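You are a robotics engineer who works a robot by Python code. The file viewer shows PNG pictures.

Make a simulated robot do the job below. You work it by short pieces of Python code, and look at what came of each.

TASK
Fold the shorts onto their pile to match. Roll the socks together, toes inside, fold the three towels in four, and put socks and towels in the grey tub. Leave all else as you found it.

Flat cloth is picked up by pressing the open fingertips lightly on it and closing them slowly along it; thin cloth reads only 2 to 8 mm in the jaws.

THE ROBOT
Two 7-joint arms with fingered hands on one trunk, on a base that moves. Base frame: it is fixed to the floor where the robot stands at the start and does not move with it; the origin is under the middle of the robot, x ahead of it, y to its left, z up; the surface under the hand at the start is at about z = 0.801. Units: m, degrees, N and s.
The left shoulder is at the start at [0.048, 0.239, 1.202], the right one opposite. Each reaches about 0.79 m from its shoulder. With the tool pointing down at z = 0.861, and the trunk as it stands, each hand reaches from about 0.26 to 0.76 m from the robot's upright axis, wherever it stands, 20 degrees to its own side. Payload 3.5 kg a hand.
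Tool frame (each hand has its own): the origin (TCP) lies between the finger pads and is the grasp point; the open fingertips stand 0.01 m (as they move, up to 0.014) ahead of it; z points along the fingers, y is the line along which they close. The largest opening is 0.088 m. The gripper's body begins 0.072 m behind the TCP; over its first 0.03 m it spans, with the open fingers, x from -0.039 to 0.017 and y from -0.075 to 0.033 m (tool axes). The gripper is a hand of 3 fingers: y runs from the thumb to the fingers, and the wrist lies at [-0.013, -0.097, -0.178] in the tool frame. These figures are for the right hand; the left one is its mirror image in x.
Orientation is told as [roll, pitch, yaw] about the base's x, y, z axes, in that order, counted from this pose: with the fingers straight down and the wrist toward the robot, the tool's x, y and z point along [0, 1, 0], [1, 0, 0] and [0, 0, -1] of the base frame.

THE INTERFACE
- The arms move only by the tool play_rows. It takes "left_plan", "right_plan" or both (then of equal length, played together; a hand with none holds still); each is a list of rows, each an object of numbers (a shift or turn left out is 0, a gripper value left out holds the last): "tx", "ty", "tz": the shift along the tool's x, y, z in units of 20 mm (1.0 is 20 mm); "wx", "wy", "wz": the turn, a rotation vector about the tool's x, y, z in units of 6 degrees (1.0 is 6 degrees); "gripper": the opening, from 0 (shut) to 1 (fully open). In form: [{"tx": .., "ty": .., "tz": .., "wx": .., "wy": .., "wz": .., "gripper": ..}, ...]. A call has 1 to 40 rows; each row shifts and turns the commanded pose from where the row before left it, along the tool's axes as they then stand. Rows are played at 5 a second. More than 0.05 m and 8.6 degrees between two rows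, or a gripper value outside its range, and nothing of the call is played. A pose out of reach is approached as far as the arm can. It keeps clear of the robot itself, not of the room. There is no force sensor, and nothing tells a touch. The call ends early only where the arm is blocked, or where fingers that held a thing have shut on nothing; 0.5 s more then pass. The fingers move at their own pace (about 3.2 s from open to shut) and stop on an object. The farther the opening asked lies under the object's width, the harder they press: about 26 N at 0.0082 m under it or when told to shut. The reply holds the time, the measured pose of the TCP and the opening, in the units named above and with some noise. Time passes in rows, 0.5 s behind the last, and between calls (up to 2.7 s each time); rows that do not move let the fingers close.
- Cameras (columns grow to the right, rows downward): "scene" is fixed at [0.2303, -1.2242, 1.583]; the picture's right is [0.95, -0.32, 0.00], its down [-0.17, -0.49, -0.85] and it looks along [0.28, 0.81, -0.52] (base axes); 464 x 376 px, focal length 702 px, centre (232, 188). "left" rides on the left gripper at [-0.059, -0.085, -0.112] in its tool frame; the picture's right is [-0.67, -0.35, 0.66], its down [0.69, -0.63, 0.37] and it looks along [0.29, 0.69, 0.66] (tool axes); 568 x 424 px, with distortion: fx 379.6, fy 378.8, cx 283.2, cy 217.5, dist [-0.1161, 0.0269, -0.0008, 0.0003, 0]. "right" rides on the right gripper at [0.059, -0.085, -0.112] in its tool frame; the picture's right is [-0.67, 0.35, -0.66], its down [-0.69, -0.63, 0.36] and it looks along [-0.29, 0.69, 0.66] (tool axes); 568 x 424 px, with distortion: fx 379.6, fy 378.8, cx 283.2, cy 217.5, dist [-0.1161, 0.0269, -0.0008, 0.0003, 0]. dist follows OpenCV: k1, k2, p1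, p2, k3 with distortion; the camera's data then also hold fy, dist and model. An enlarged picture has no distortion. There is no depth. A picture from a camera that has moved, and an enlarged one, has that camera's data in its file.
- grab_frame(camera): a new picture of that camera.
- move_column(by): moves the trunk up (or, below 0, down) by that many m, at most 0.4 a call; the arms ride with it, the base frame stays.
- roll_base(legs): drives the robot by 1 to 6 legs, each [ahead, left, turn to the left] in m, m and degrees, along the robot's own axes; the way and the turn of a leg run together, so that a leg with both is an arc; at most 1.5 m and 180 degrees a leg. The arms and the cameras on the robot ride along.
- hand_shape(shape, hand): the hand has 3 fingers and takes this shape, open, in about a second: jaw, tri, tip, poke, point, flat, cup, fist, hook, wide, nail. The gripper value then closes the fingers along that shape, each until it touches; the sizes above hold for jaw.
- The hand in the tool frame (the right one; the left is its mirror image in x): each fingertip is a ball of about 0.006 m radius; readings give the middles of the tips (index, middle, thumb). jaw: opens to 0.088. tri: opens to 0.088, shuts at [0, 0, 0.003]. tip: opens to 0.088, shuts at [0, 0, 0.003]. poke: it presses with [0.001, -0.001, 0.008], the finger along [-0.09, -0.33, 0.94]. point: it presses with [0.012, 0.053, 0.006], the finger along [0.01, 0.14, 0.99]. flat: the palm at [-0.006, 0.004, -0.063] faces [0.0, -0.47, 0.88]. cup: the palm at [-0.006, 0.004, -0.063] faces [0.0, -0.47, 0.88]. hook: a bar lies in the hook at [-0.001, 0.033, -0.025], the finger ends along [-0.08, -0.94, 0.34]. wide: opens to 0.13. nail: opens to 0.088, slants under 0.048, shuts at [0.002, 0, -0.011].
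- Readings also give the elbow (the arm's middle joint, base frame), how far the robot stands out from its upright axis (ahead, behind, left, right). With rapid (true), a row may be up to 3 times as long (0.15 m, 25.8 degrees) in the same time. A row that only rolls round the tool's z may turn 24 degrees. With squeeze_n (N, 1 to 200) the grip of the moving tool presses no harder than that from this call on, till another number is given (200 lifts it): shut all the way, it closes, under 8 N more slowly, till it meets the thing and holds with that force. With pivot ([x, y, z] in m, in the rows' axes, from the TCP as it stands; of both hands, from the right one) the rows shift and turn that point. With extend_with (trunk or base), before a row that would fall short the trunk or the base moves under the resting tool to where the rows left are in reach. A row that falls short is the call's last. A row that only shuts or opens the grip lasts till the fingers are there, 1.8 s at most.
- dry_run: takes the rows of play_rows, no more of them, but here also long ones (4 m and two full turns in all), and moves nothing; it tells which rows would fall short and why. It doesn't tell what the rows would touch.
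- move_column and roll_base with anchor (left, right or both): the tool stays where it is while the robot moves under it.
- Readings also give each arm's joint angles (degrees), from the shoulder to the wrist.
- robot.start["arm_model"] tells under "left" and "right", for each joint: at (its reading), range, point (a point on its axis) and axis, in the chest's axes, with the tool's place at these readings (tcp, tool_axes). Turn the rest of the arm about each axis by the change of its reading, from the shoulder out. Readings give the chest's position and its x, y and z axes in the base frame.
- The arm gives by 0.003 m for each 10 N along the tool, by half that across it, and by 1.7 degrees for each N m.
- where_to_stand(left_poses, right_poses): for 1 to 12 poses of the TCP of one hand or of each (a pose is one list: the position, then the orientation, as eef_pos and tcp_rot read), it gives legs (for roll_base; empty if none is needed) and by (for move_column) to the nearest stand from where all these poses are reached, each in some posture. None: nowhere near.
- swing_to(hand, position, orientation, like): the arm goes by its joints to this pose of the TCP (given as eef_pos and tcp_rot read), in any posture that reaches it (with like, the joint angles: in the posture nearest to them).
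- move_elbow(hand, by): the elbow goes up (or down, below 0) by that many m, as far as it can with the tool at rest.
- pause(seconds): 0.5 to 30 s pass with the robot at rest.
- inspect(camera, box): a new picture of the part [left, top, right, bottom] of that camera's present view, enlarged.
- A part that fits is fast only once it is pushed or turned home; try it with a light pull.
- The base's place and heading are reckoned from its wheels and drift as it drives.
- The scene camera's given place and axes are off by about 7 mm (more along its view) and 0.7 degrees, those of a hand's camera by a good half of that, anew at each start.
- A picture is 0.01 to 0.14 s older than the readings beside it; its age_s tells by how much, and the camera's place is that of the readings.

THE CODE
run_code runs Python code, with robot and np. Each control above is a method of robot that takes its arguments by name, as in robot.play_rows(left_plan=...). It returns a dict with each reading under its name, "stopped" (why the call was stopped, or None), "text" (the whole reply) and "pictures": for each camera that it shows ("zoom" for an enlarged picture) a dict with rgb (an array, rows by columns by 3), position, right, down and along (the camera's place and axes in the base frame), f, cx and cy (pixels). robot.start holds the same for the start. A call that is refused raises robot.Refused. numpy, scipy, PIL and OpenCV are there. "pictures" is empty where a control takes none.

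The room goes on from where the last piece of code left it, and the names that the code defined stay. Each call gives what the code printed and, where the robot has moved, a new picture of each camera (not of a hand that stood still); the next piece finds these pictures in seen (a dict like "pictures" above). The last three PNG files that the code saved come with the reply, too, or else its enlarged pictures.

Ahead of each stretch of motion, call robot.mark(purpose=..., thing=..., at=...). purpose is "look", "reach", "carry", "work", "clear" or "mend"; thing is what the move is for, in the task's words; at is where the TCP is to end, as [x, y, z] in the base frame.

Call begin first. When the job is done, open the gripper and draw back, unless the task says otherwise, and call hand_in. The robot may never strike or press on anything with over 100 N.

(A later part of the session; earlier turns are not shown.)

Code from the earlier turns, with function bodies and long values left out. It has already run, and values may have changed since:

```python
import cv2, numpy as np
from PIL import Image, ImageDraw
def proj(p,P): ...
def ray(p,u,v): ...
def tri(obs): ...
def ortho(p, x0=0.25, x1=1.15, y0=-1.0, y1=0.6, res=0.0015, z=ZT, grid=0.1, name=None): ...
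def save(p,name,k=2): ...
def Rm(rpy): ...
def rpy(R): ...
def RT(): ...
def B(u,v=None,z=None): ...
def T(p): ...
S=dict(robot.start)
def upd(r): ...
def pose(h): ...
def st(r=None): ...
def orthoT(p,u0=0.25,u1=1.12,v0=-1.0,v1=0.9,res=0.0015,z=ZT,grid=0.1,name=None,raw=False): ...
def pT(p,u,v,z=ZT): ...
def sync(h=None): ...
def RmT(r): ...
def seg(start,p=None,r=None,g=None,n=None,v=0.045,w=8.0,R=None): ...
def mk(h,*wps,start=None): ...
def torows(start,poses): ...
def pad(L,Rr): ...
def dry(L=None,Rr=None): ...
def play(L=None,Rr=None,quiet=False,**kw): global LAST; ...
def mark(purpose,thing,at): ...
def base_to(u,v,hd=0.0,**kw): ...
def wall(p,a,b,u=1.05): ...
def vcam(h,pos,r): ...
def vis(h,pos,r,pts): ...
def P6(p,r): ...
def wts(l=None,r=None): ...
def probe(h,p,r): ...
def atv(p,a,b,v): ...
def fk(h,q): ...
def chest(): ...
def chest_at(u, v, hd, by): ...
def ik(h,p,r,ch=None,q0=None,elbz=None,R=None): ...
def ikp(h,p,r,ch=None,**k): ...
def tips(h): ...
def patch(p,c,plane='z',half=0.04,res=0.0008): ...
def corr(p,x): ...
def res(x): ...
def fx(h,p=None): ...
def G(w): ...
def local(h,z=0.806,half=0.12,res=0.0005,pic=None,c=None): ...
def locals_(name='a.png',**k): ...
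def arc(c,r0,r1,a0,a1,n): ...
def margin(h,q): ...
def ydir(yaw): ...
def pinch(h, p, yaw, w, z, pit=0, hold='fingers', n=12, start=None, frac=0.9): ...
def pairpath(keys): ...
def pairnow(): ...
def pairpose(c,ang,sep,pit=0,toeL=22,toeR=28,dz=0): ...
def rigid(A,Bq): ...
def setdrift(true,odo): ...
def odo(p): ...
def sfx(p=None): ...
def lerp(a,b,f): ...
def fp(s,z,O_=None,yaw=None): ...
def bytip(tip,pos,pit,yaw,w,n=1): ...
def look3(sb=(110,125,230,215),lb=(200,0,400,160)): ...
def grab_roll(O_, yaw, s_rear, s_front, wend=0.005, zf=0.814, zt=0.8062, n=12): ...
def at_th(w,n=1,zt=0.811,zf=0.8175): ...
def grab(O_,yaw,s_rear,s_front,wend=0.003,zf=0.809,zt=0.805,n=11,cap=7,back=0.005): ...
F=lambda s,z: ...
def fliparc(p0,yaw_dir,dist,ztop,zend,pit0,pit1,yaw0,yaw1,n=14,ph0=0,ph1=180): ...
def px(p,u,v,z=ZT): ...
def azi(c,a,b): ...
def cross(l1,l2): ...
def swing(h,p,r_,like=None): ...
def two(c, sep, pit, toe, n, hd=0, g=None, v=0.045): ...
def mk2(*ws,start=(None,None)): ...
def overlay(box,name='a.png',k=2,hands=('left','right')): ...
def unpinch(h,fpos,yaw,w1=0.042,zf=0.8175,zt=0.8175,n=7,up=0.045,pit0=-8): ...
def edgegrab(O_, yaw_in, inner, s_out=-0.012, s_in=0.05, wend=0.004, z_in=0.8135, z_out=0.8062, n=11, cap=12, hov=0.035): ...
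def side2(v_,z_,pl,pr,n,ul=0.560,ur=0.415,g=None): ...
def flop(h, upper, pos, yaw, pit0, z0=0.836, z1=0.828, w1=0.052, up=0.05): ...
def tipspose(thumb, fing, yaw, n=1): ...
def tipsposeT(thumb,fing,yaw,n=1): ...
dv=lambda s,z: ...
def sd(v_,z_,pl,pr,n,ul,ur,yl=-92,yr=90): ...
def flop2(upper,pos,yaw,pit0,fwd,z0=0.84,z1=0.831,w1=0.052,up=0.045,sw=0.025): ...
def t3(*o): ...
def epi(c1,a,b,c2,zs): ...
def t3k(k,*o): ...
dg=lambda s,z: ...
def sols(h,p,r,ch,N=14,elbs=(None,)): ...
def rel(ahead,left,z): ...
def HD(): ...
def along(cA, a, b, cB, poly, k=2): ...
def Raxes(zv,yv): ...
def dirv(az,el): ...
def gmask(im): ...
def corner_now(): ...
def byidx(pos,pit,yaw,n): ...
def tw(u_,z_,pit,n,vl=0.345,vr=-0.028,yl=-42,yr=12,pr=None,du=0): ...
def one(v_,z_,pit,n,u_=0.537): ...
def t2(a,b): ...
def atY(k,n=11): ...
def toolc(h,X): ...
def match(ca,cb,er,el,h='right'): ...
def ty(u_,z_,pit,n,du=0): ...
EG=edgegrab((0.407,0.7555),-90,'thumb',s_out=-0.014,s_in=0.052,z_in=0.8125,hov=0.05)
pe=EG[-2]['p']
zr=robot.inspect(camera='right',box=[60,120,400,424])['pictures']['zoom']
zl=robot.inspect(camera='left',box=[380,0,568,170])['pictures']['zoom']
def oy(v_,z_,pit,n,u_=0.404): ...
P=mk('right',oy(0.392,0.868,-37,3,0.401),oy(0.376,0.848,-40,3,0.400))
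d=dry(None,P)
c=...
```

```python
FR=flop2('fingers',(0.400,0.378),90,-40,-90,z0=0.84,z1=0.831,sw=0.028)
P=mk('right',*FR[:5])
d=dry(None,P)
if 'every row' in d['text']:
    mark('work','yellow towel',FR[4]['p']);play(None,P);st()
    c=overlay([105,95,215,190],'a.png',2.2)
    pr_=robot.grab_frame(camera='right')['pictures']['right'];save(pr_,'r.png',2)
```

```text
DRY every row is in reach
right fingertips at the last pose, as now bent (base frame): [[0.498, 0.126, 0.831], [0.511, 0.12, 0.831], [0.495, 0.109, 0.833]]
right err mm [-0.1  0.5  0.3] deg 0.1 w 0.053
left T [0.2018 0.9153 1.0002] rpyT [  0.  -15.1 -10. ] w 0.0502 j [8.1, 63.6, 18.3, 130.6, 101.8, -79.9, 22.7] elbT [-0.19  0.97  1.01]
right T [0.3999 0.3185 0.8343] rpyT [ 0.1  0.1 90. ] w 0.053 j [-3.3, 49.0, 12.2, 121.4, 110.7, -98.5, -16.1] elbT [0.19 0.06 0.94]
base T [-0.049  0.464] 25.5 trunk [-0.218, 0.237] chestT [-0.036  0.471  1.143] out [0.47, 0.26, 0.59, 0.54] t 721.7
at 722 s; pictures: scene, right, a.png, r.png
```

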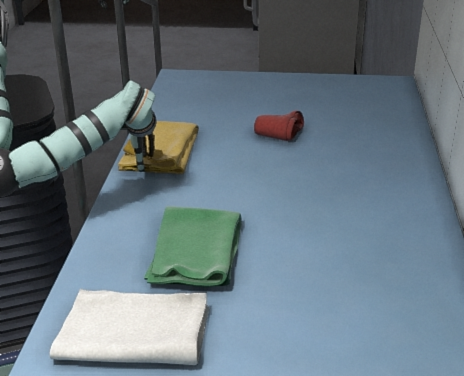

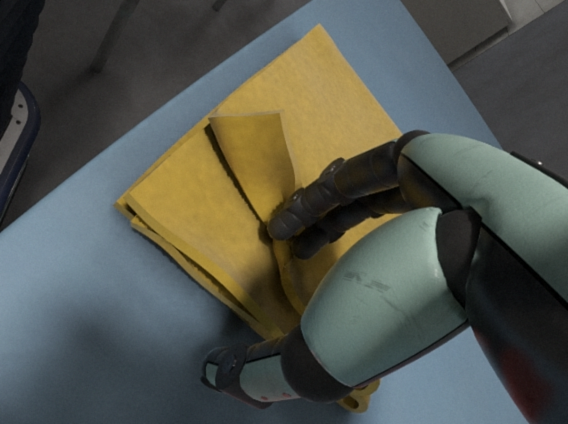

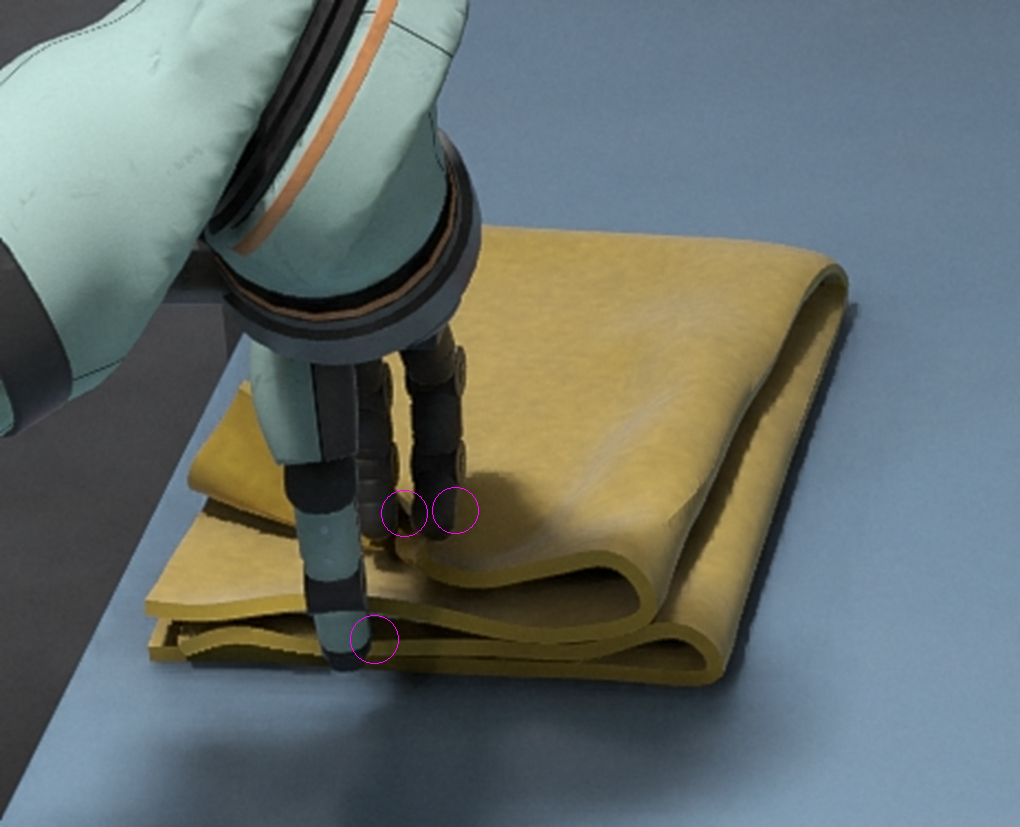

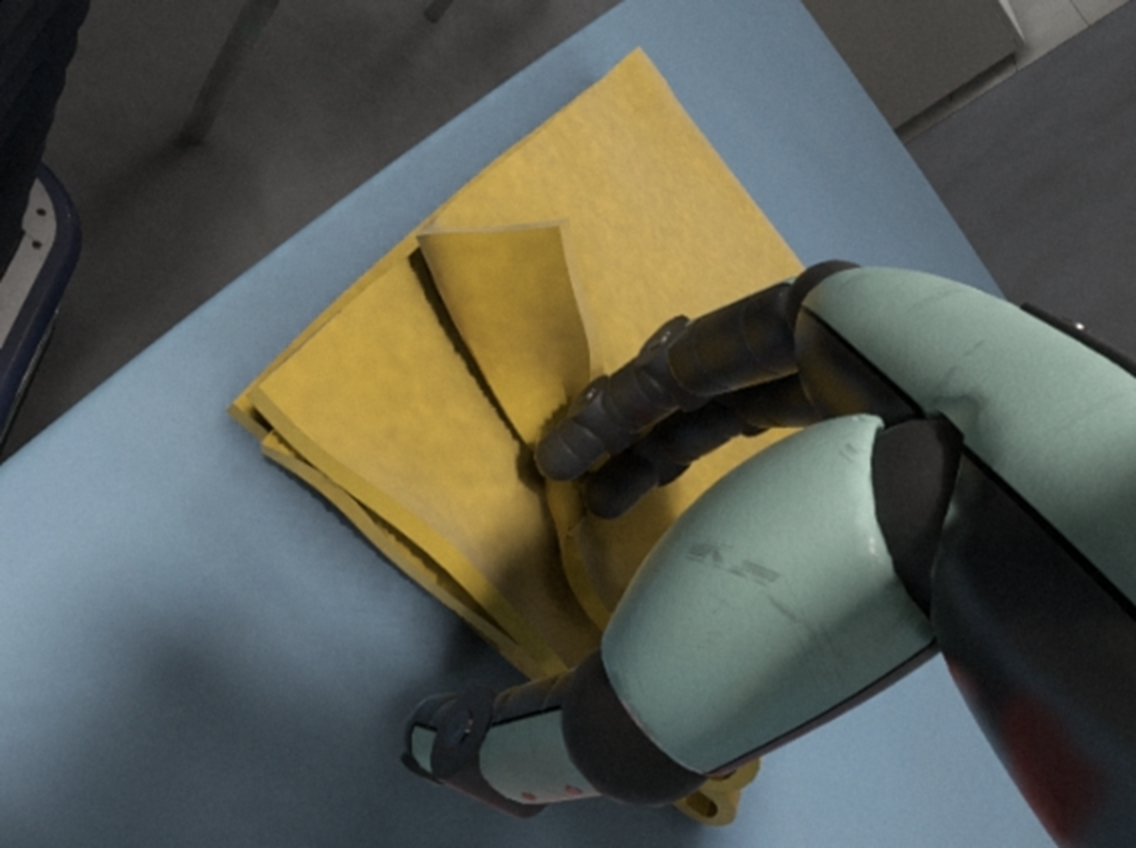

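```python
cr_=fx('right',pr_)
for z in(0.82,0.83,0.84): print(z,[pT(cr_,a/2,b/2,z) for a,b in[(565,223),(418,238),(530,455),(590,365),(255,385)]])
Image.fromarray(local('right',z=0.825,half=0.11,pic=pr_,c=(0.40,0.41))).resize((900,900)).save('b.png')
zr=robot.inspect(camera='right',box=[150,80,360,290])['pictures']['zoom'];save(zr,'r.png',2)
print([np.round(T(t),4) for t in tips('right')])
t3k(1,(cr_,418/2,238/2),(c,190/2.2,480/2.2))
t3k(1,(cr_,255/2,385/2),(c,147/2.2,600/2.2))
```

```text
0.82 [array([0.3661, 0.4284, 0.82  ]), array([0.3411, 0.3772, 0.82  ]), array([0.3939, 0.353 , 0.82  ]), array([0.3956, 0.3918, 0.82  ]), array([0.3403, 0.317 , 0.82  ])]
0.83 [array([0.3645, 0.4131, 0.83  ]), array([0.3415, 0.3661, 0.83  ]), array([0.3901, 0.3438, 0.83  ]), array([0.3916, 0.3795, 0.83  ]), array([0.3407, 0.3106, 0.83  ])]
0.84 [array([0.3628, 0.3979, 0.84  ]), array([0.3418, 0.3549, 0.84  ]), array([0.3862, 0.3346, 0.84  ]), array([0.3876, 0.3672, 0.84  ]), array([0.3411, 0.3043, 0.84  ])]
[array([0.3949, 0.3513, 0.831 ]), array([0.408 , 0.3529, 0.8314]), array([0.4002, 0.2863, 0.8308])]
[0.3403 0.3554 0.8376] [[-5.1, -0.2], [2.9, -2.5]]
[0.3385 0.3124 0.8254] [[-6.5, -2.2], [4.0, -1.5]]
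at 722 s; pictures: b.png, r.png
```

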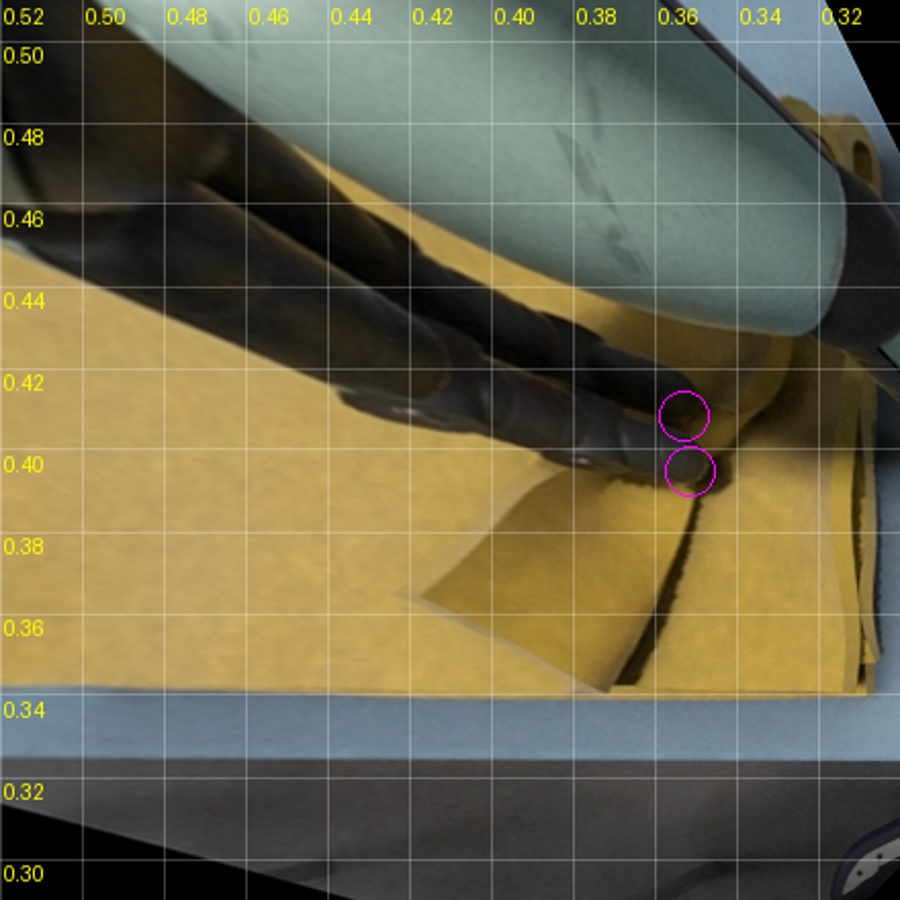

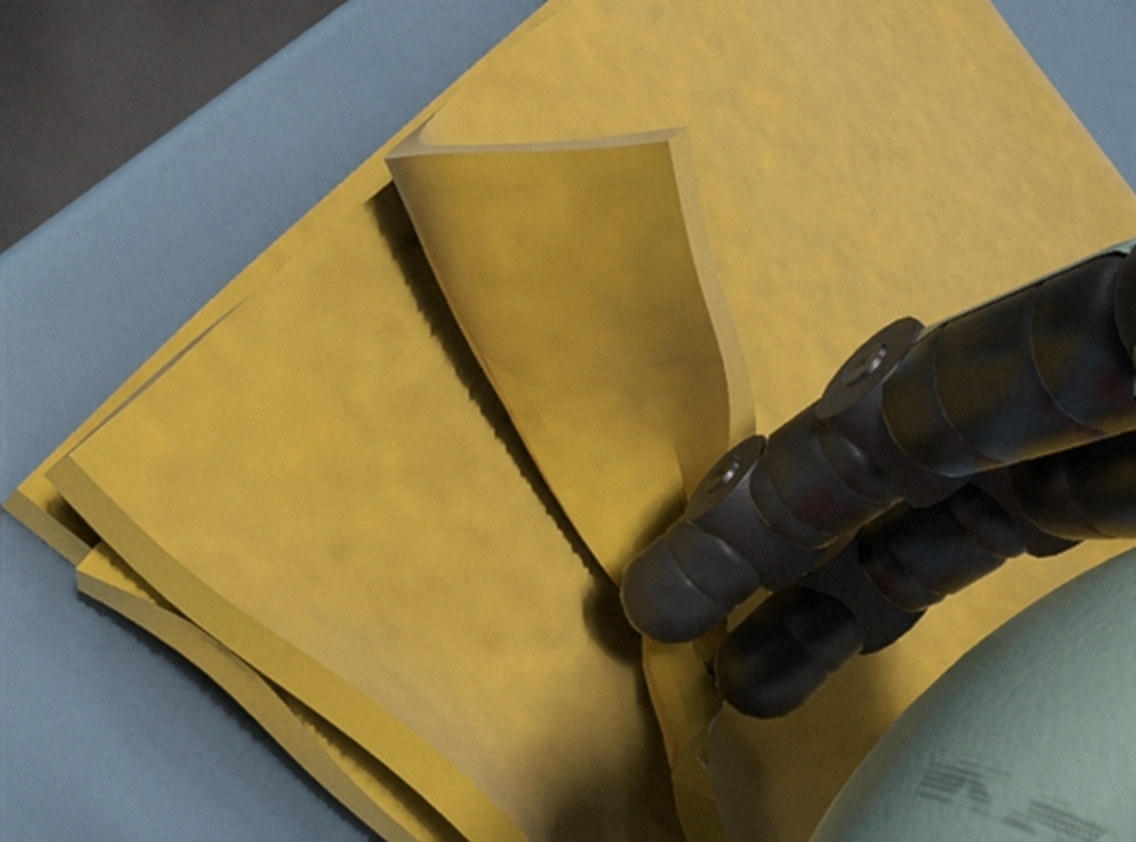

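```python
def fb(u_,v_,z_,pit,w,n): return bytip('fingers',(u_,v_,z_),pit,90,w,n)
W=[fb(0.398,0.36,0.856,6,0.06,2),fb(0.368,0.425,0.858,17,0.066,3),fb(0.365,0.44,0.829,17,0.066,3),
   fb(0.363,0.41,0.8275,17,0.066,3),fb(0.361,0.385,0.830,15,0.066,2),fb(0.358,0.362,0.840,12,0.066,2),fb(0.355,0.342,0.839,8,0.066,2),fb(0.353,0.328,0.833,5,0.066,2),fb(0.356,0.335,0.885,0,0.066,3)]
P=mk('right',*W)
d=dry(None,P)
if 'every row' in d['text']:
    mark('mend','yellow towel',W[-1]['p']);play(None,P);st()
    c=overlay([105,95,215,190],'a.png',2.2)
    pr_=robot.grab_frame(camera='right')['pictures']['right'];save(pr_,'r.png',2)
```

```text
DRY every row is in reach
right fingertips at the last pose, as now bent (base frame): [[0.458, 0.145, 0.885], [0.472, 0.141, 0.885], [0.435, 0.085, 0.885]]
right err mm [-0.  -0.   0.1] deg 0.3 w 0.0669
left T [0.2018 0.9151 1.0002] rpyT [  0.  -15.1 -10. ] w 0.0502 j [8.2, 63.6, 18.4, 130.6, 101.9, -79.9, 22.7] elbT [-0.19  0.97  1.01]
right T [0.356  0.296  0.8881] rpyT [-0.3  0.  90. ] w 0.0669 j [-14.6, 56.7, 23.5, 133.1, 119.2, -95.4, -12.2] elbT [0.16 0.01 0.99]
base T [-0.049  0.464] 25.5 trunk [-0.218, 0.237] chestT [-0.036  0.471  1.143] out [0.47, 0.26, 0.59, 0.57] t 726.7
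at 727 s; pictures: scene, right, a.png, r.png
```

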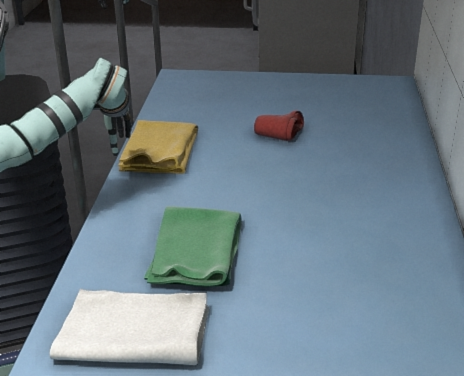

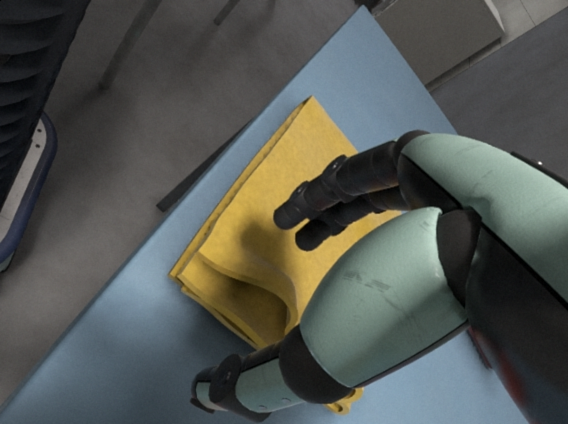

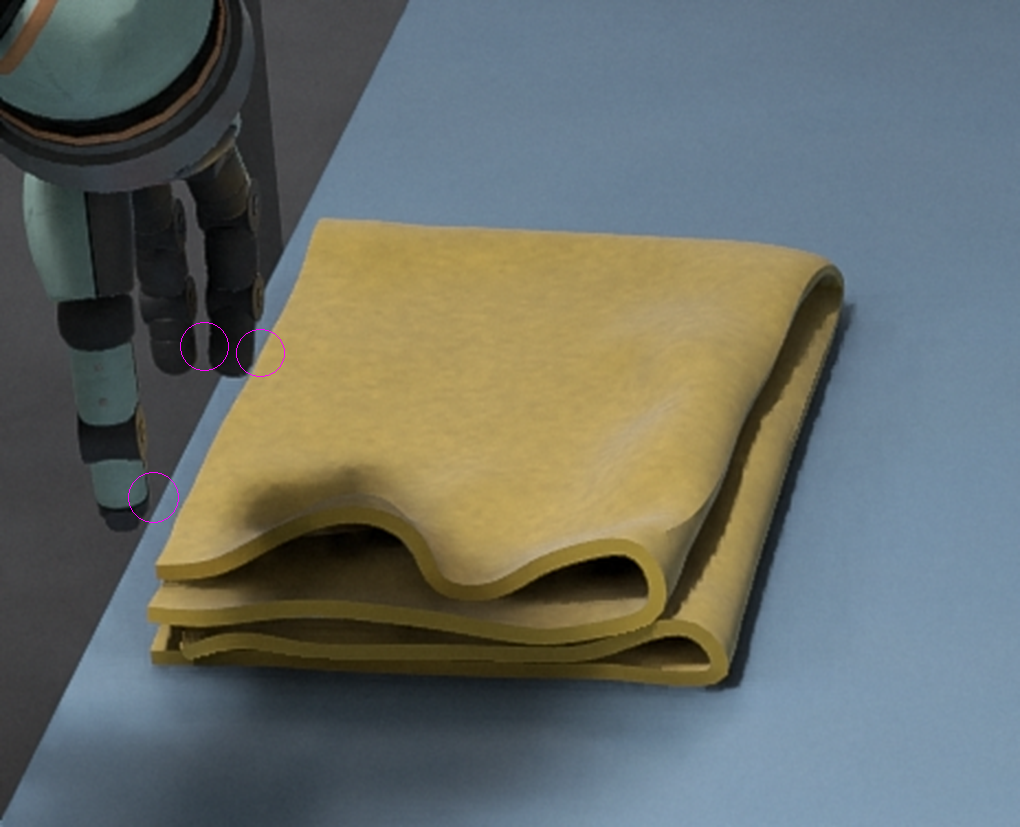

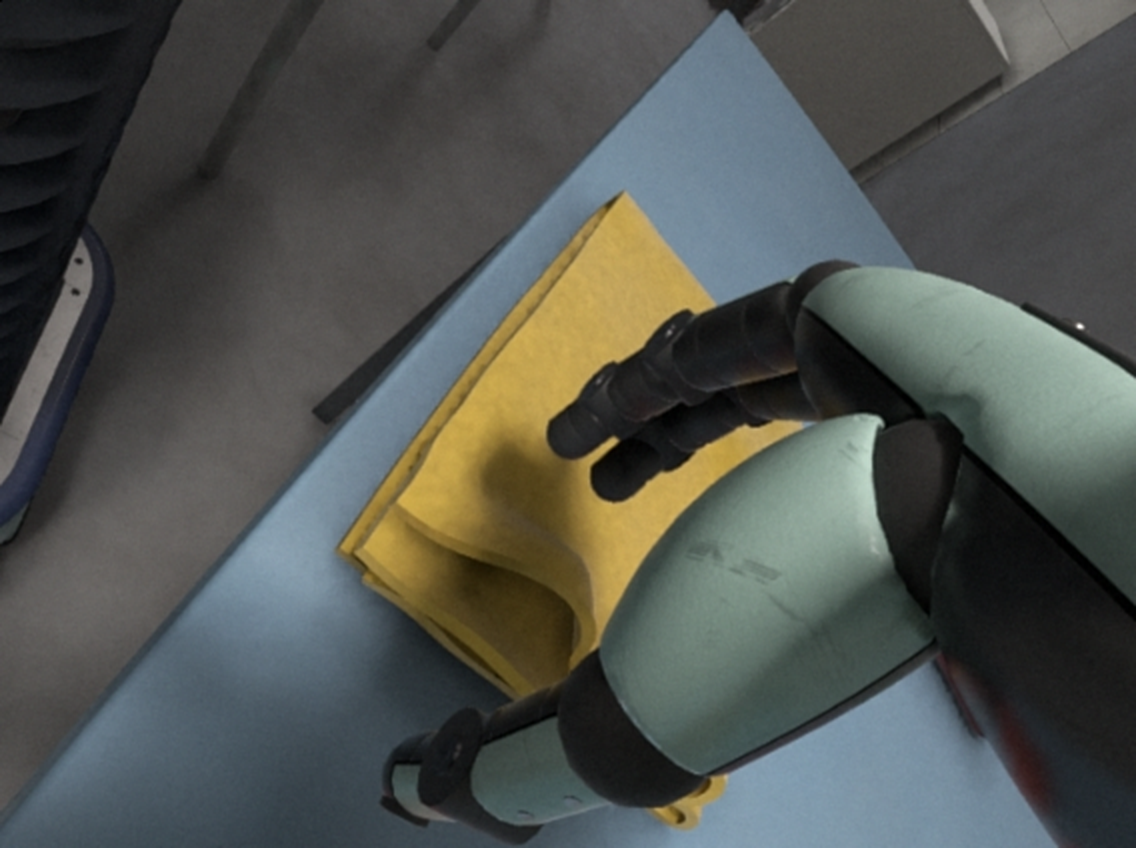

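```python
Image.fromarray(orthoT(c,0.28,0.56,0.26,0.62,res=0.0004,z=0.815,grid=0.02)).save('b.png')
EG=edgegrab((0.413,0.552),-90,'thumb',s_out=-0.016,s_in=0.056,z_in=0.821,hov=0.055,wend=0.016)
P=mk('right',dict(p=(0.39,0.43,0.895),r=(0,6,90),n=3),{**EG[0],'n':4})
d=dry(None,P+mk('right',*EG[1:],start=P[-1]))
if 'every row' in d['text']:
    mark('reach','yellow towel',EG[1]['p']);play(None,P);st()
    pr_=robot.grab_frame(camera='right')['pictures']['right']
    Image.fromarray(np.hstack([local('right',z=0.81,half=0.1,pic=pr_),local('right',z=0.825,half=0.1,pic=pr_)])).resize((1400,700)).save('c.png')
    c=overlay([105,75,235,190],'a.png',2.2)
```

```text
DRY every row is in reach
right fingertips at the last pose, as now bent (base frame): [[0.605, 0.321, 0.806], [0.618, 0.315, 0.806], [0.577, 0.25, 0.822]]
right err mm [0.3 0.7 0.6] deg 0.4 w 0.061
left T [0.202  0.9157 1.    ] rpyT [  0.  -15.1 -10. ] w 0.0502 j [8.1, 63.7, 18.5, 130.7, 101.9, -79.9, 22.7] elbT [-0.19  0.97  1.01]
right T [0.4133 0.5325 0.8721] rpyT [-0.3 12.  90.2] w 0.061 j [45.2, 44.2, -32.2, 113.0, 97.1, -104.1, 24.7] elbT [0.36 0.21 0.98]
base T [-0.049  0.464] 25.5 trunk [-0.218, 0.237] chestT [-0.036  0.472  1.143] out [0.49, 0.26, 0.59, 0.48] t 728.8
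at 729 s; pictures: scene, right, b.png, c.png, a.png
```

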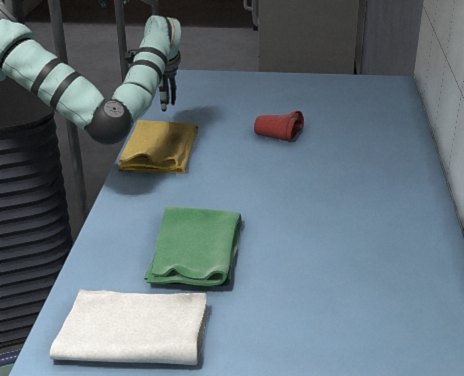

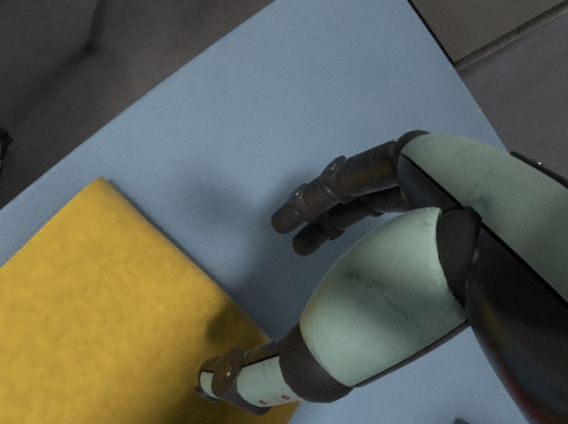

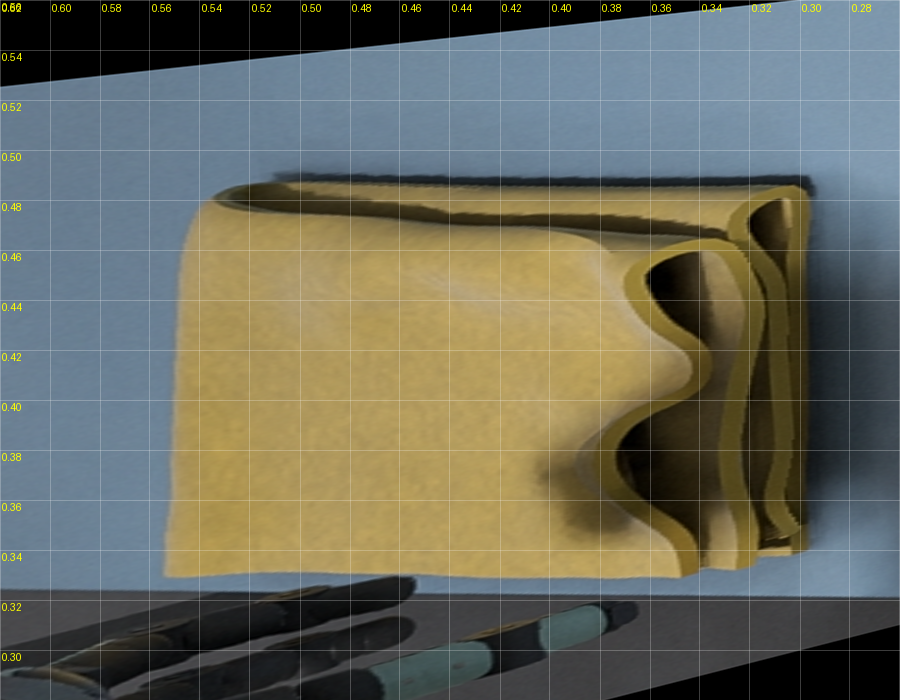

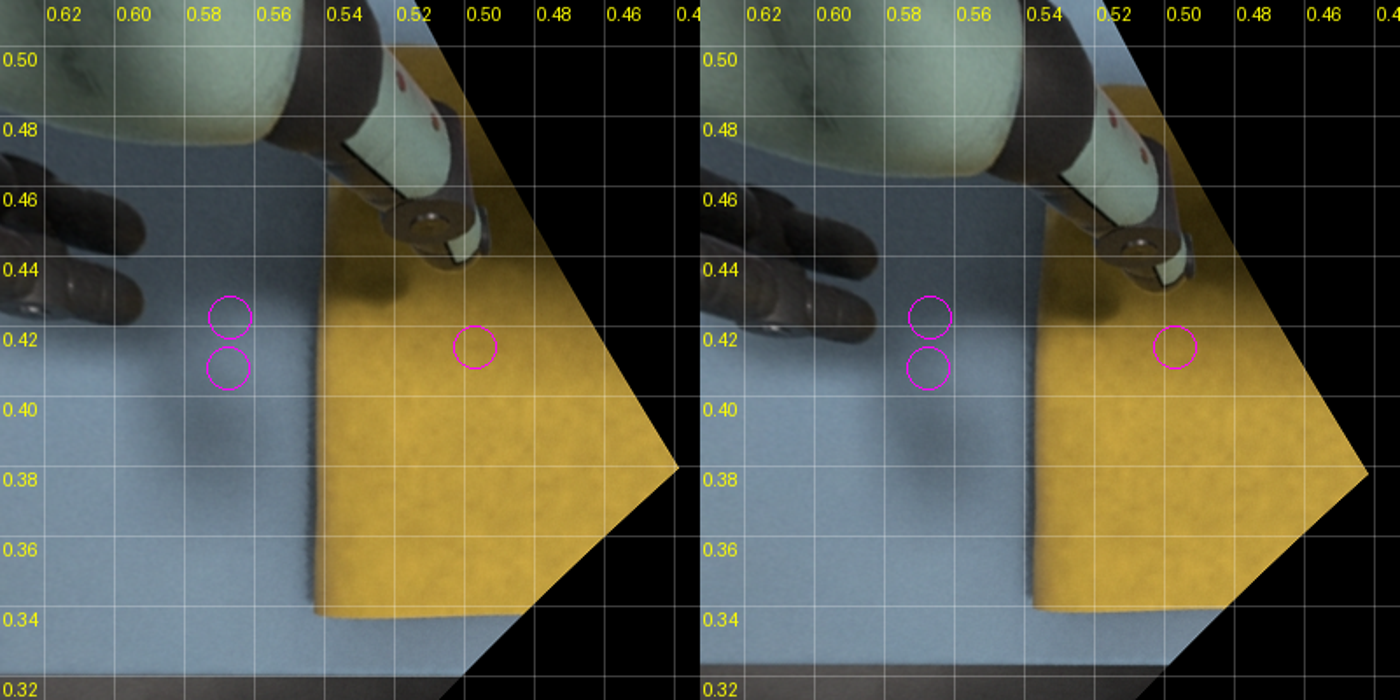

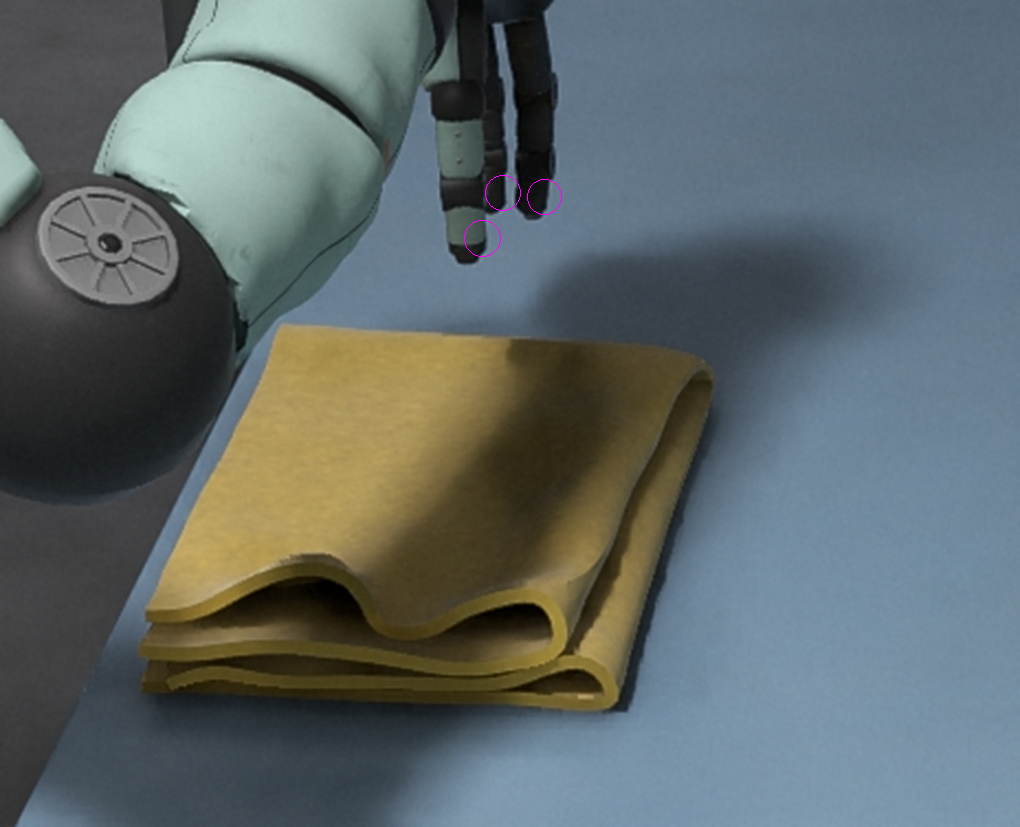

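```python
EG=edgegrab((0.413,0.538),-90,'thumb',s_out=-0.015,s_in=0.054,z_in=0.821,hov=0.055,wend=0.016)
EG[1]['n']=5
play(None,mk('right',*EG[1:-1],dict(g=G(0.008),n=2),dict(n=1)));print(S['right_grip_width'])
pe=EG[-2]['p'];print(pe)
mark('carry','yellow towel',(0.413,0.48,0.87))
play(None,mk('right',dict(p=(0.413,0.48,0.87),r=(0,10,90),n=4)));st()
zr=robot.inspect(camera='right',box=[60,120,400,424])['pictures']['zoom'];save(zr,'r.png',2)
zl=robot.inspect(camera='left',box=[430,0,568,100])['pictures']['zoom'];save(zl,'l.png',2)
c=overlay([105,75,235,190],'a.png',2.2)
```

```text
right err mm [-0.2  0.6  1.8] deg 0.3 w 0.0186
0.0186
[0.413      0.50119499 0.81653444]
right err mm [0.3 0.9 1.2] deg 0.3 w 0.0169
left T [0.202  0.9156 1.    ] rpyT [  0.  -15.1 -10. ] w 0.0502 j [8.1, 63.6, 18.3, 130.6, 101.8, -79.9, 22.6] elbT [-0.19  0.97  1.01]
right T [0.4133 0.4809 0.8712] rpyT [-0.1 10.1 90.2] w 0.0169 j [36.4, 51.2, -25.4, 118.6, 99.6, -100.5, 18.6] elbT [0.34 0.16 0.98]
base T [-0.049  0.464] 25.5 trunk [-0.218, 0.237] chestT [-0.036  0.471  1.143] out [0.47, 0.26, 0.59, 0.52] t 734.4
at 735 s; pictures: scene, right, r.png, l.png, a.png
```

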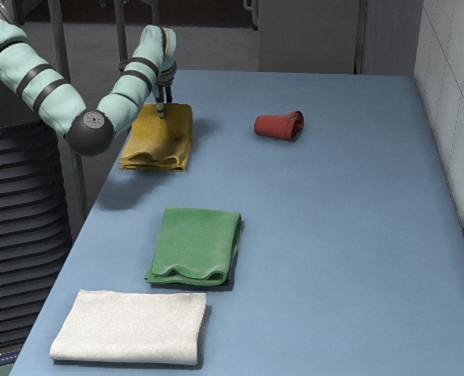

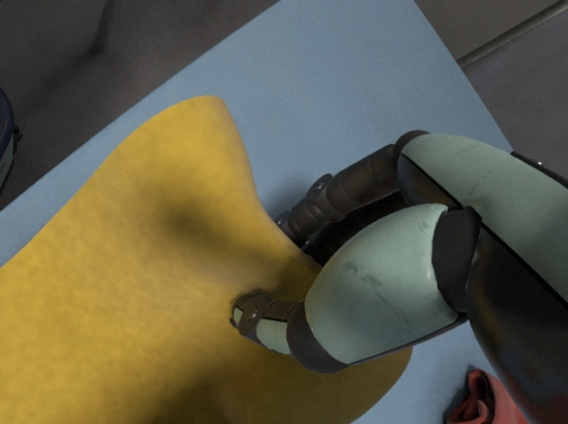

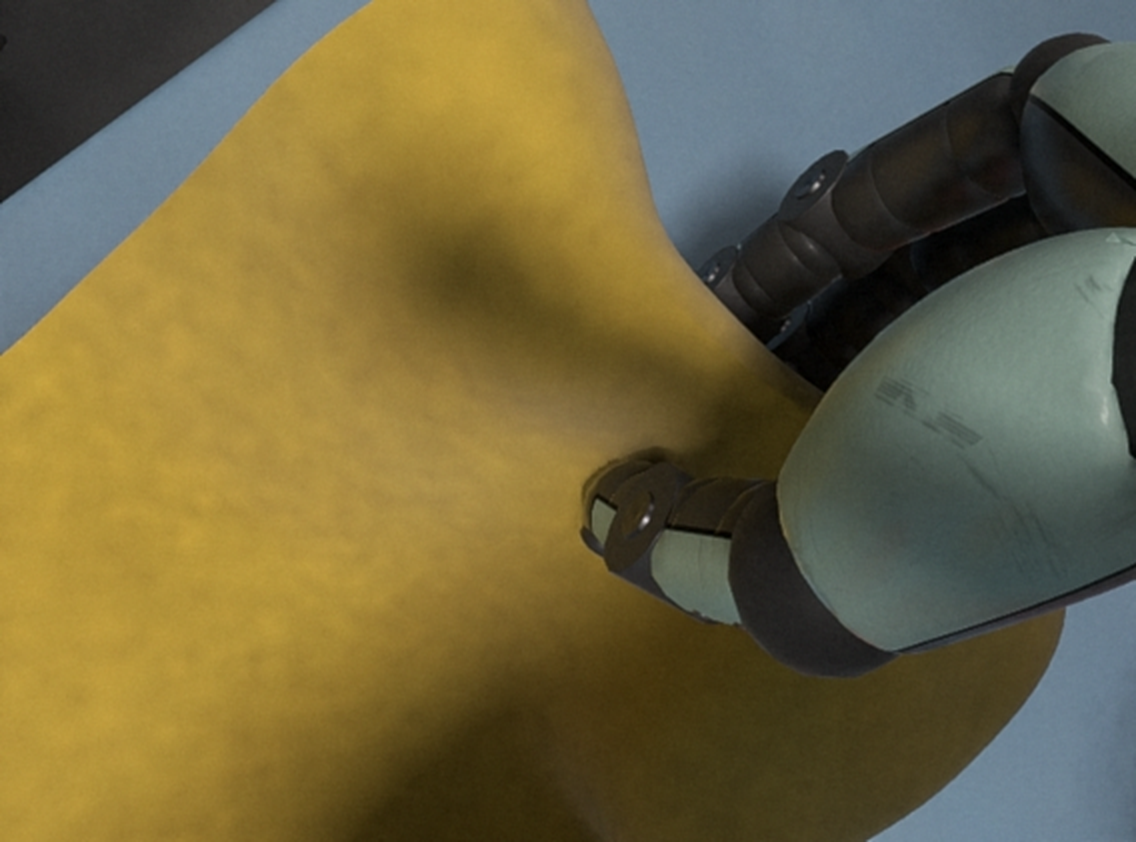

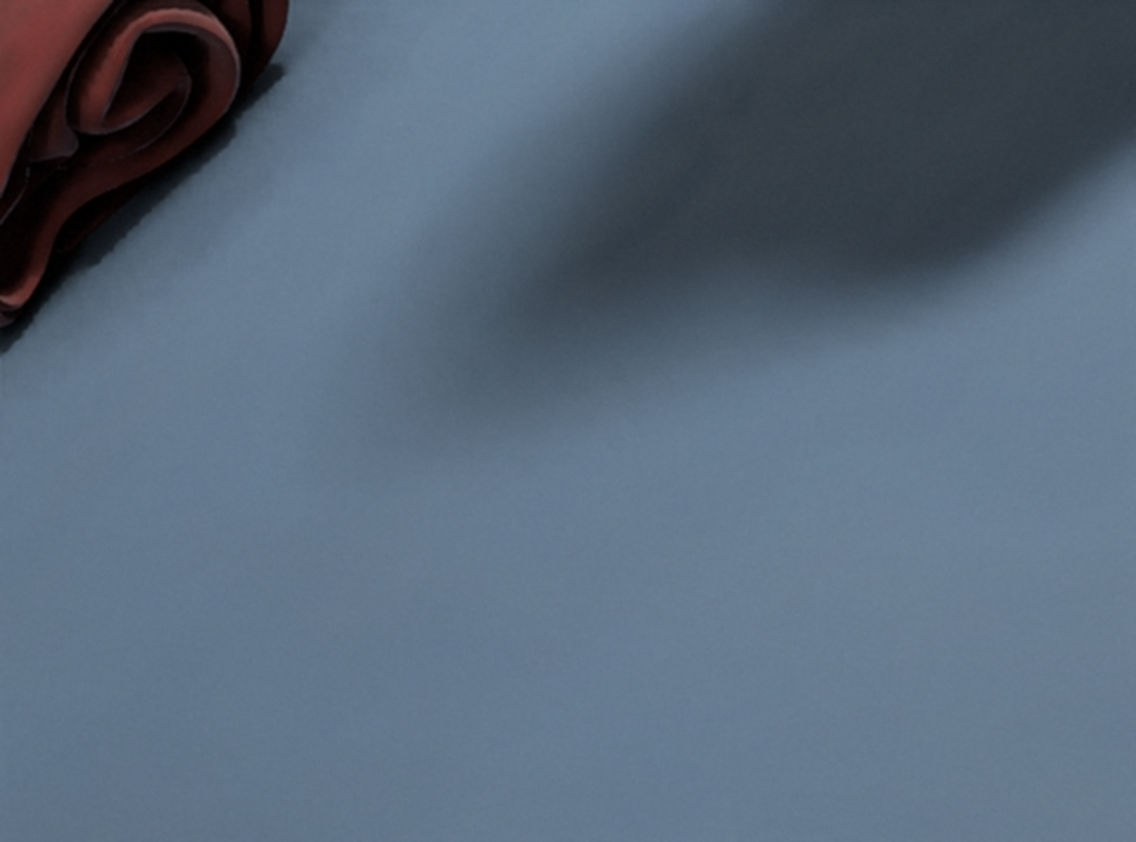

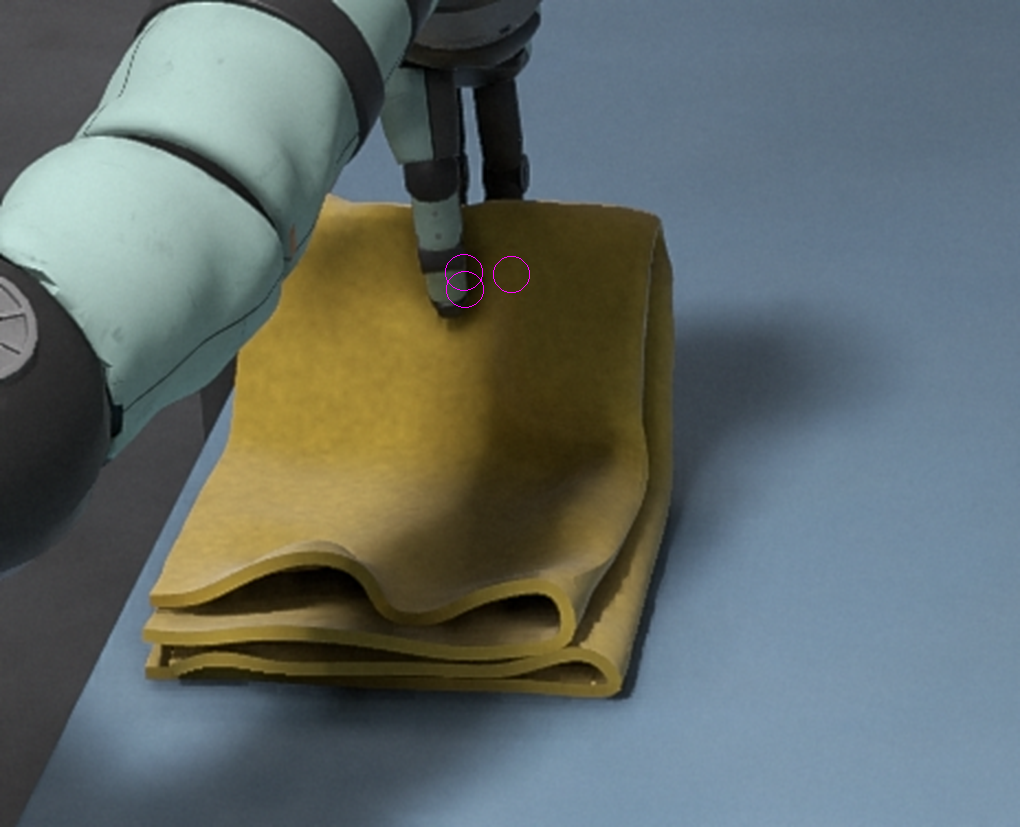

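```python
import io,contextlib
poses=[((0.80,-0.75,1.12),(0,-10,90)),((0.80,-0.77,1.0),(0,-3,90)),((0.80,-0.66,0.92),(0,5,90)),((0.80,-0.55,0.825),(0,15,90)),((0.80,-0.51,0.82),(0,5,90))]
for bu,bv,hd,by in[(0.09,-0.52,25,-0.06),(0.09,-0.58,25,-0.06),(0.09,-0.55,32,-0.06),(0.09,-0.55,25,-0.10),(0.09,-0.55,32,-0.10)]:
    ch=chest_at(bu,bv,hd,by);print('--',bu,bv,hd,by)
    q=np.array([56,40,-10,60,100,-110,-10.])
    for p,r in poses: q=ikp('right',p,r,ch,q0=q)
```

```text
-- 0.09 -0.52 25 -0.06
right (0.8, -0.75, 1.12) (0, -10, 90) err 0.3 0.1 q [  93.   65.    7.   11.  125. -153.  -23.] elbow [ 0.546 -0.788  1.215]
right (0.8, -0.77, 1.0) (0, -3, 90) err 0.0 0.0 q [  65.   60.   14.   35.  126. -146.  -26.] elbow [ 0.542 -0.814  1.099]
right (0.8, -0.66, 0.92) (0, 5, 90) err 0.0 0.0 q [  57.   46.   10.   53.  108. -130.  -25.] elbow [ 0.538 -0.767  1.026]
right (0.8, -0.55, 0.825) (0, 15, 90) err 0.0 0.0 q [  63.   32.   -4.   41.   84. -108.  -34.] elbow [ 0.54  -0.688  1.013]
right (0.8, -0.51, 0.82) (0, 5, 90) err 0.0 0.0 q [  64.   30.   -1.   38.   86. -100.  -40.] elbow [ 0.538 -0.675  1.011]
-- 0.09 -0.58 25 -0.06
right (0.8, -0.75, 1.12) (0, -10, 90) err 0.0 0.0 q [  80.   63.   -4.   36.  143. -143.  -12.] elbow [ 0.552 -0.854  1.159]
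right (0.8, -0.77, 1.0) (0, -3, 90) err 0.0 0.0 q [  61.   60.    2.   47.  131. -133.  -24.] elbow [ 0.54  -0.873  1.083]
right (0.8, -0.66, 0.92) (0, 5, 90) err 0.0 0.0 q [  61.   46.   -5.   54.  110. -118.  -24.] elbow [ 0.544 -0.817  1.037]
right (0.8, -0.55, 0.825) (0, 15, 90) err 0.0 0.0 q [ 72.  30. -20.  29.  89. -96. -36.] elbow [ 0.548 -0.707  1.045]
right (0.8, -0.51, 0.82) (0, 5, 90) err 0.0 0.0 q [ 75.  27. -16.  21.  92. -88. -46.] elbow [ 0.546 -0.688  1.052]
-- 0.09 -0.55 32 -0.06
right (0.8, -0.75, 1.12) (0, -10, 90) err 0.0 0.0 q [  67.   77.   -2.   40.  156. -144.  -12.] elbow [ 0.554 -0.844  1.157]
right (0.8, -0.77, 1.0) (0, -3, 90) err 0.0 0.0 q [  46.   71.    9.   50.  140. -133.  -26.] elbow [ 0.539 -0.863  1.085]
right (0.8, -0.66, 0.92) (0, 5, 90) err 0.0 0.0 q [  46.   58.    2.   62.  119. -119.  -23.] elbow [ 0.546 -0.816  1.029]
right (0.8, -0.55, 0.825) (0, 15, 90) err 0.0 0.0 q [  55.   42.  -11.   52.   95. -105.  -26.] elbow [ 0.556 -0.725  1.003]
right (0.8, -0.51, 0.82) (0, 5, 90) err 0.0 0.0 q [ 55.  39.  -8.  50.  96. -98. -32.] elbow [ 0.552 -0.712  0.995]
-- 0.09 -0.55 25 -0.1
right (0.8, -0.75, 1.12) (0, -10, 90) err 0.0 0.0 q [  91.   70.  -13.   30.  156. -153.   -6.] elbow [ 0.559 -0.829  1.153]
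right (0.8, -0.77, 1.0) (0, -3, 90) err 0.0 0.0 q [  65.   68.    0.   48.  143. -140.  -17.] elbow [ 0.547 -0.862  1.063]
right (0.8, -0.66, 0.92) (0, 5, 90) err 0.0 0.0 q [  61.   54.   -3.   62.  122. -126.  -15.] elbow [ 0.555 -0.816  1.003]
right (0.8, -0.55, 0.825) (0, 15, 90) err 0.0 0.0 q [  67.   39.  -15.   53.   98. -111.  -20.] elbow [ 0.561 -0.729  0.977]
right (0.8, -0.51, 0.82) (0, 5, 90) err 0.0 0.0 q [  66.   36.  -12.   51.   98. -103.  -26.] elbow [ 0.557 -0.717  0.968]
-- 0.09 -0.55 32 -0.1
right (0.8, -0.75, 1.12) (0, -10, 90) err 1.9 1.1 q [  75.   80.    1.   40.  162. -156.    2.] elbow [ 0.568 -0.834  1.13 ]
right (0.8, -0.77, 1.0) (0, -3, 90) err 0.0 0.0 q [  51.   71.   21.   53.  148. -153.   -5.] elbow [ 0.558 -0.849  1.043]
right (0.8, -0.66, 0.92) (0, 5, 90) err 0.0 0.0 q [  51.   53.   19.   69.  123. -144.   -3.] elbow [ 0.564 -0.786  0.97 ]
right (0.8, -0.55, 0.825) (0, 15, 90) err 0.0 0.0 q [  56.   38.    7.   64.   94. -127.  -13.] elbow [ 0.561 -0.708  0.937]
right (0.8, -0.51, 0.82) (0, 5, 90) err 0.0 0.0 q [  56.   35.   10.   63.   92. -118.  -19.] elbow [ 0.556 -0.694  0.928]
at 735 s; pictures: none, as the robot has not moved
```

```python
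Rr=mk('right',dict(p=(0.415,0.445,0.95),r=(0,5,90),n=4),dict(p=(0.44,0.41,1.04),r=(0,-3,88),n=4),dict(p=(0.53,0.39,1.12),r=(0,-10,85),n=5))
L=mk('left',dict(p=rel(0.46,0.25,1.12),r=(0,-8,-58),n=len(Rr)))
d=dry(L,Rr)
if 'every row' in d['text']:
    mark('carry','yellow towel',(0.53,0.39,1.12));play(L,Rr);st()
    c=overlay([130,0,290,170],'a.png',2.2)
```

```text
DRY every row is in reach
left fingertips at the last pose, as now bent (base frame): [[0.615, 0.657, 1.122], [0.63, 0.659, 1.122], [0.613, 0.721, 1.114]]
right fingertips at the last pose, as now bent (base frame): [[0.649, 0.139, 1.121], [0.662, 0.132, 1.121], [0.64, 0.116, 1.117]]
left err mm [ 0.4 -0.1  0.1] deg 0.1 w 0.0502
right err mm [-0.5 -0.4  1.4] deg 0.4 w 0.0167
left T [0.2592 0.8872 1.1201] rpyT [  0.1  -7.9 -58. ] w 0.0502 j [60.8, 69.8, -14.9, 97.4, 153.9, -110.9, -1.9] elbT [-0.03  1.01  1.12]
right T [0.5295 0.3896 1.1214] rpyT [-0.1 -9.6 84.9] w 0.0167 j [49.9, 72.5, -1.7, 95.9, 139.9, -105.8, 6.8] elbT [0.36 0.11 1.11]
base T [-0.049  0.464] 25.5 trunk [-0.218, 0.237] chestT [-0.035  0.471  1.143] out [0.53, 0.26, 0.56, 0.57] t 737.8
at 739 s; pictures: scene, right, left, a.png
```

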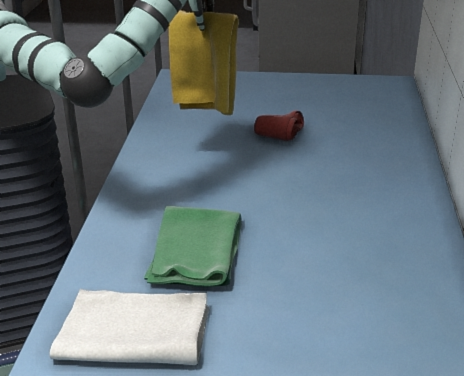

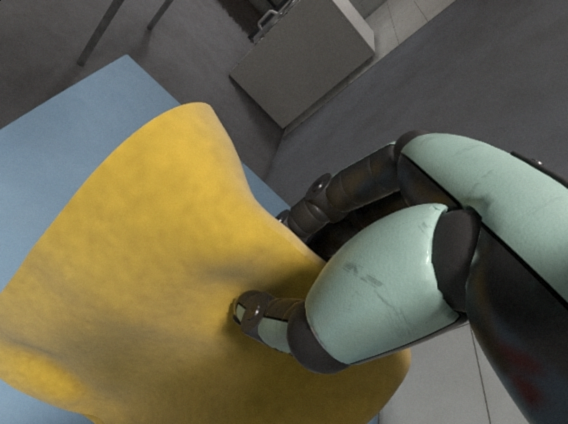

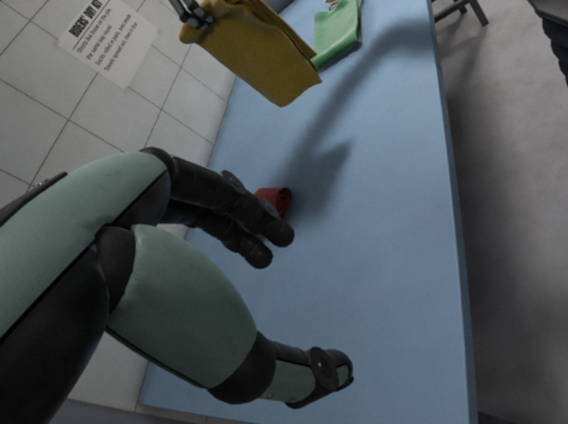

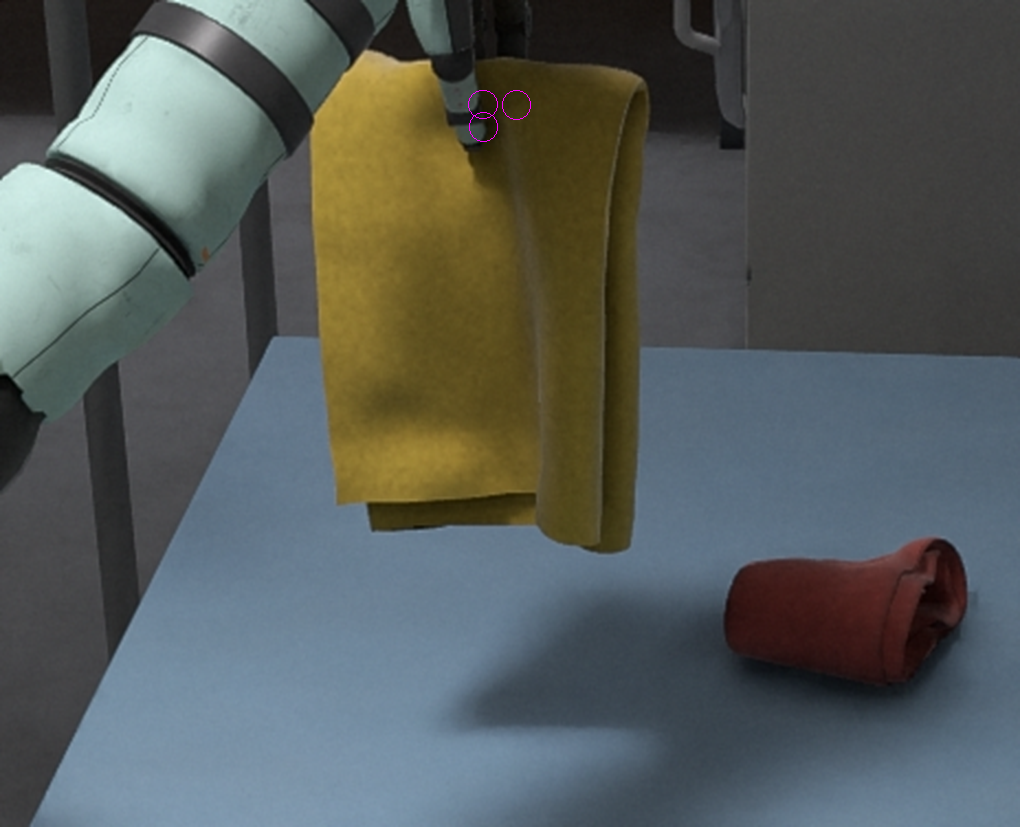

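```python
mark('carry','yellow towel',(0.665,-0.57,1.12))
r=base_to(0.08,-0.55,30);st()
pl_=robot.grab_frame(camera='left')['pictures']['left'];save(pl_,'l.png',2)
```

```text
left T [ 0.3561 -0.0972  1.1201] rpyT [  0.1  -7.9 -55.3] w 0.0502 j [60.8, 69.7, -15.0, 97.3, 153.8, -110.9, -1.9] elbT [0.06 0.01 1.12]
right T [ 0.6488 -0.5816  1.1207] rpyT [  0.1 -10.   87.5] w 0.0167 j [49.6, 72.3, -1.4, 95.8, 139.9, -105.6, 6.6] elbT [ 0.49 -0.87  1.1 ]
base T [ 0.068 -0.537] 28.3 trunk [-0.218, 0.237] chestT [ 0.081 -0.526  1.143] out [0.53, 0.26, 0.56, 0.57] t 744.8
at 746 s; pictures: scene, right, left, l.png
```

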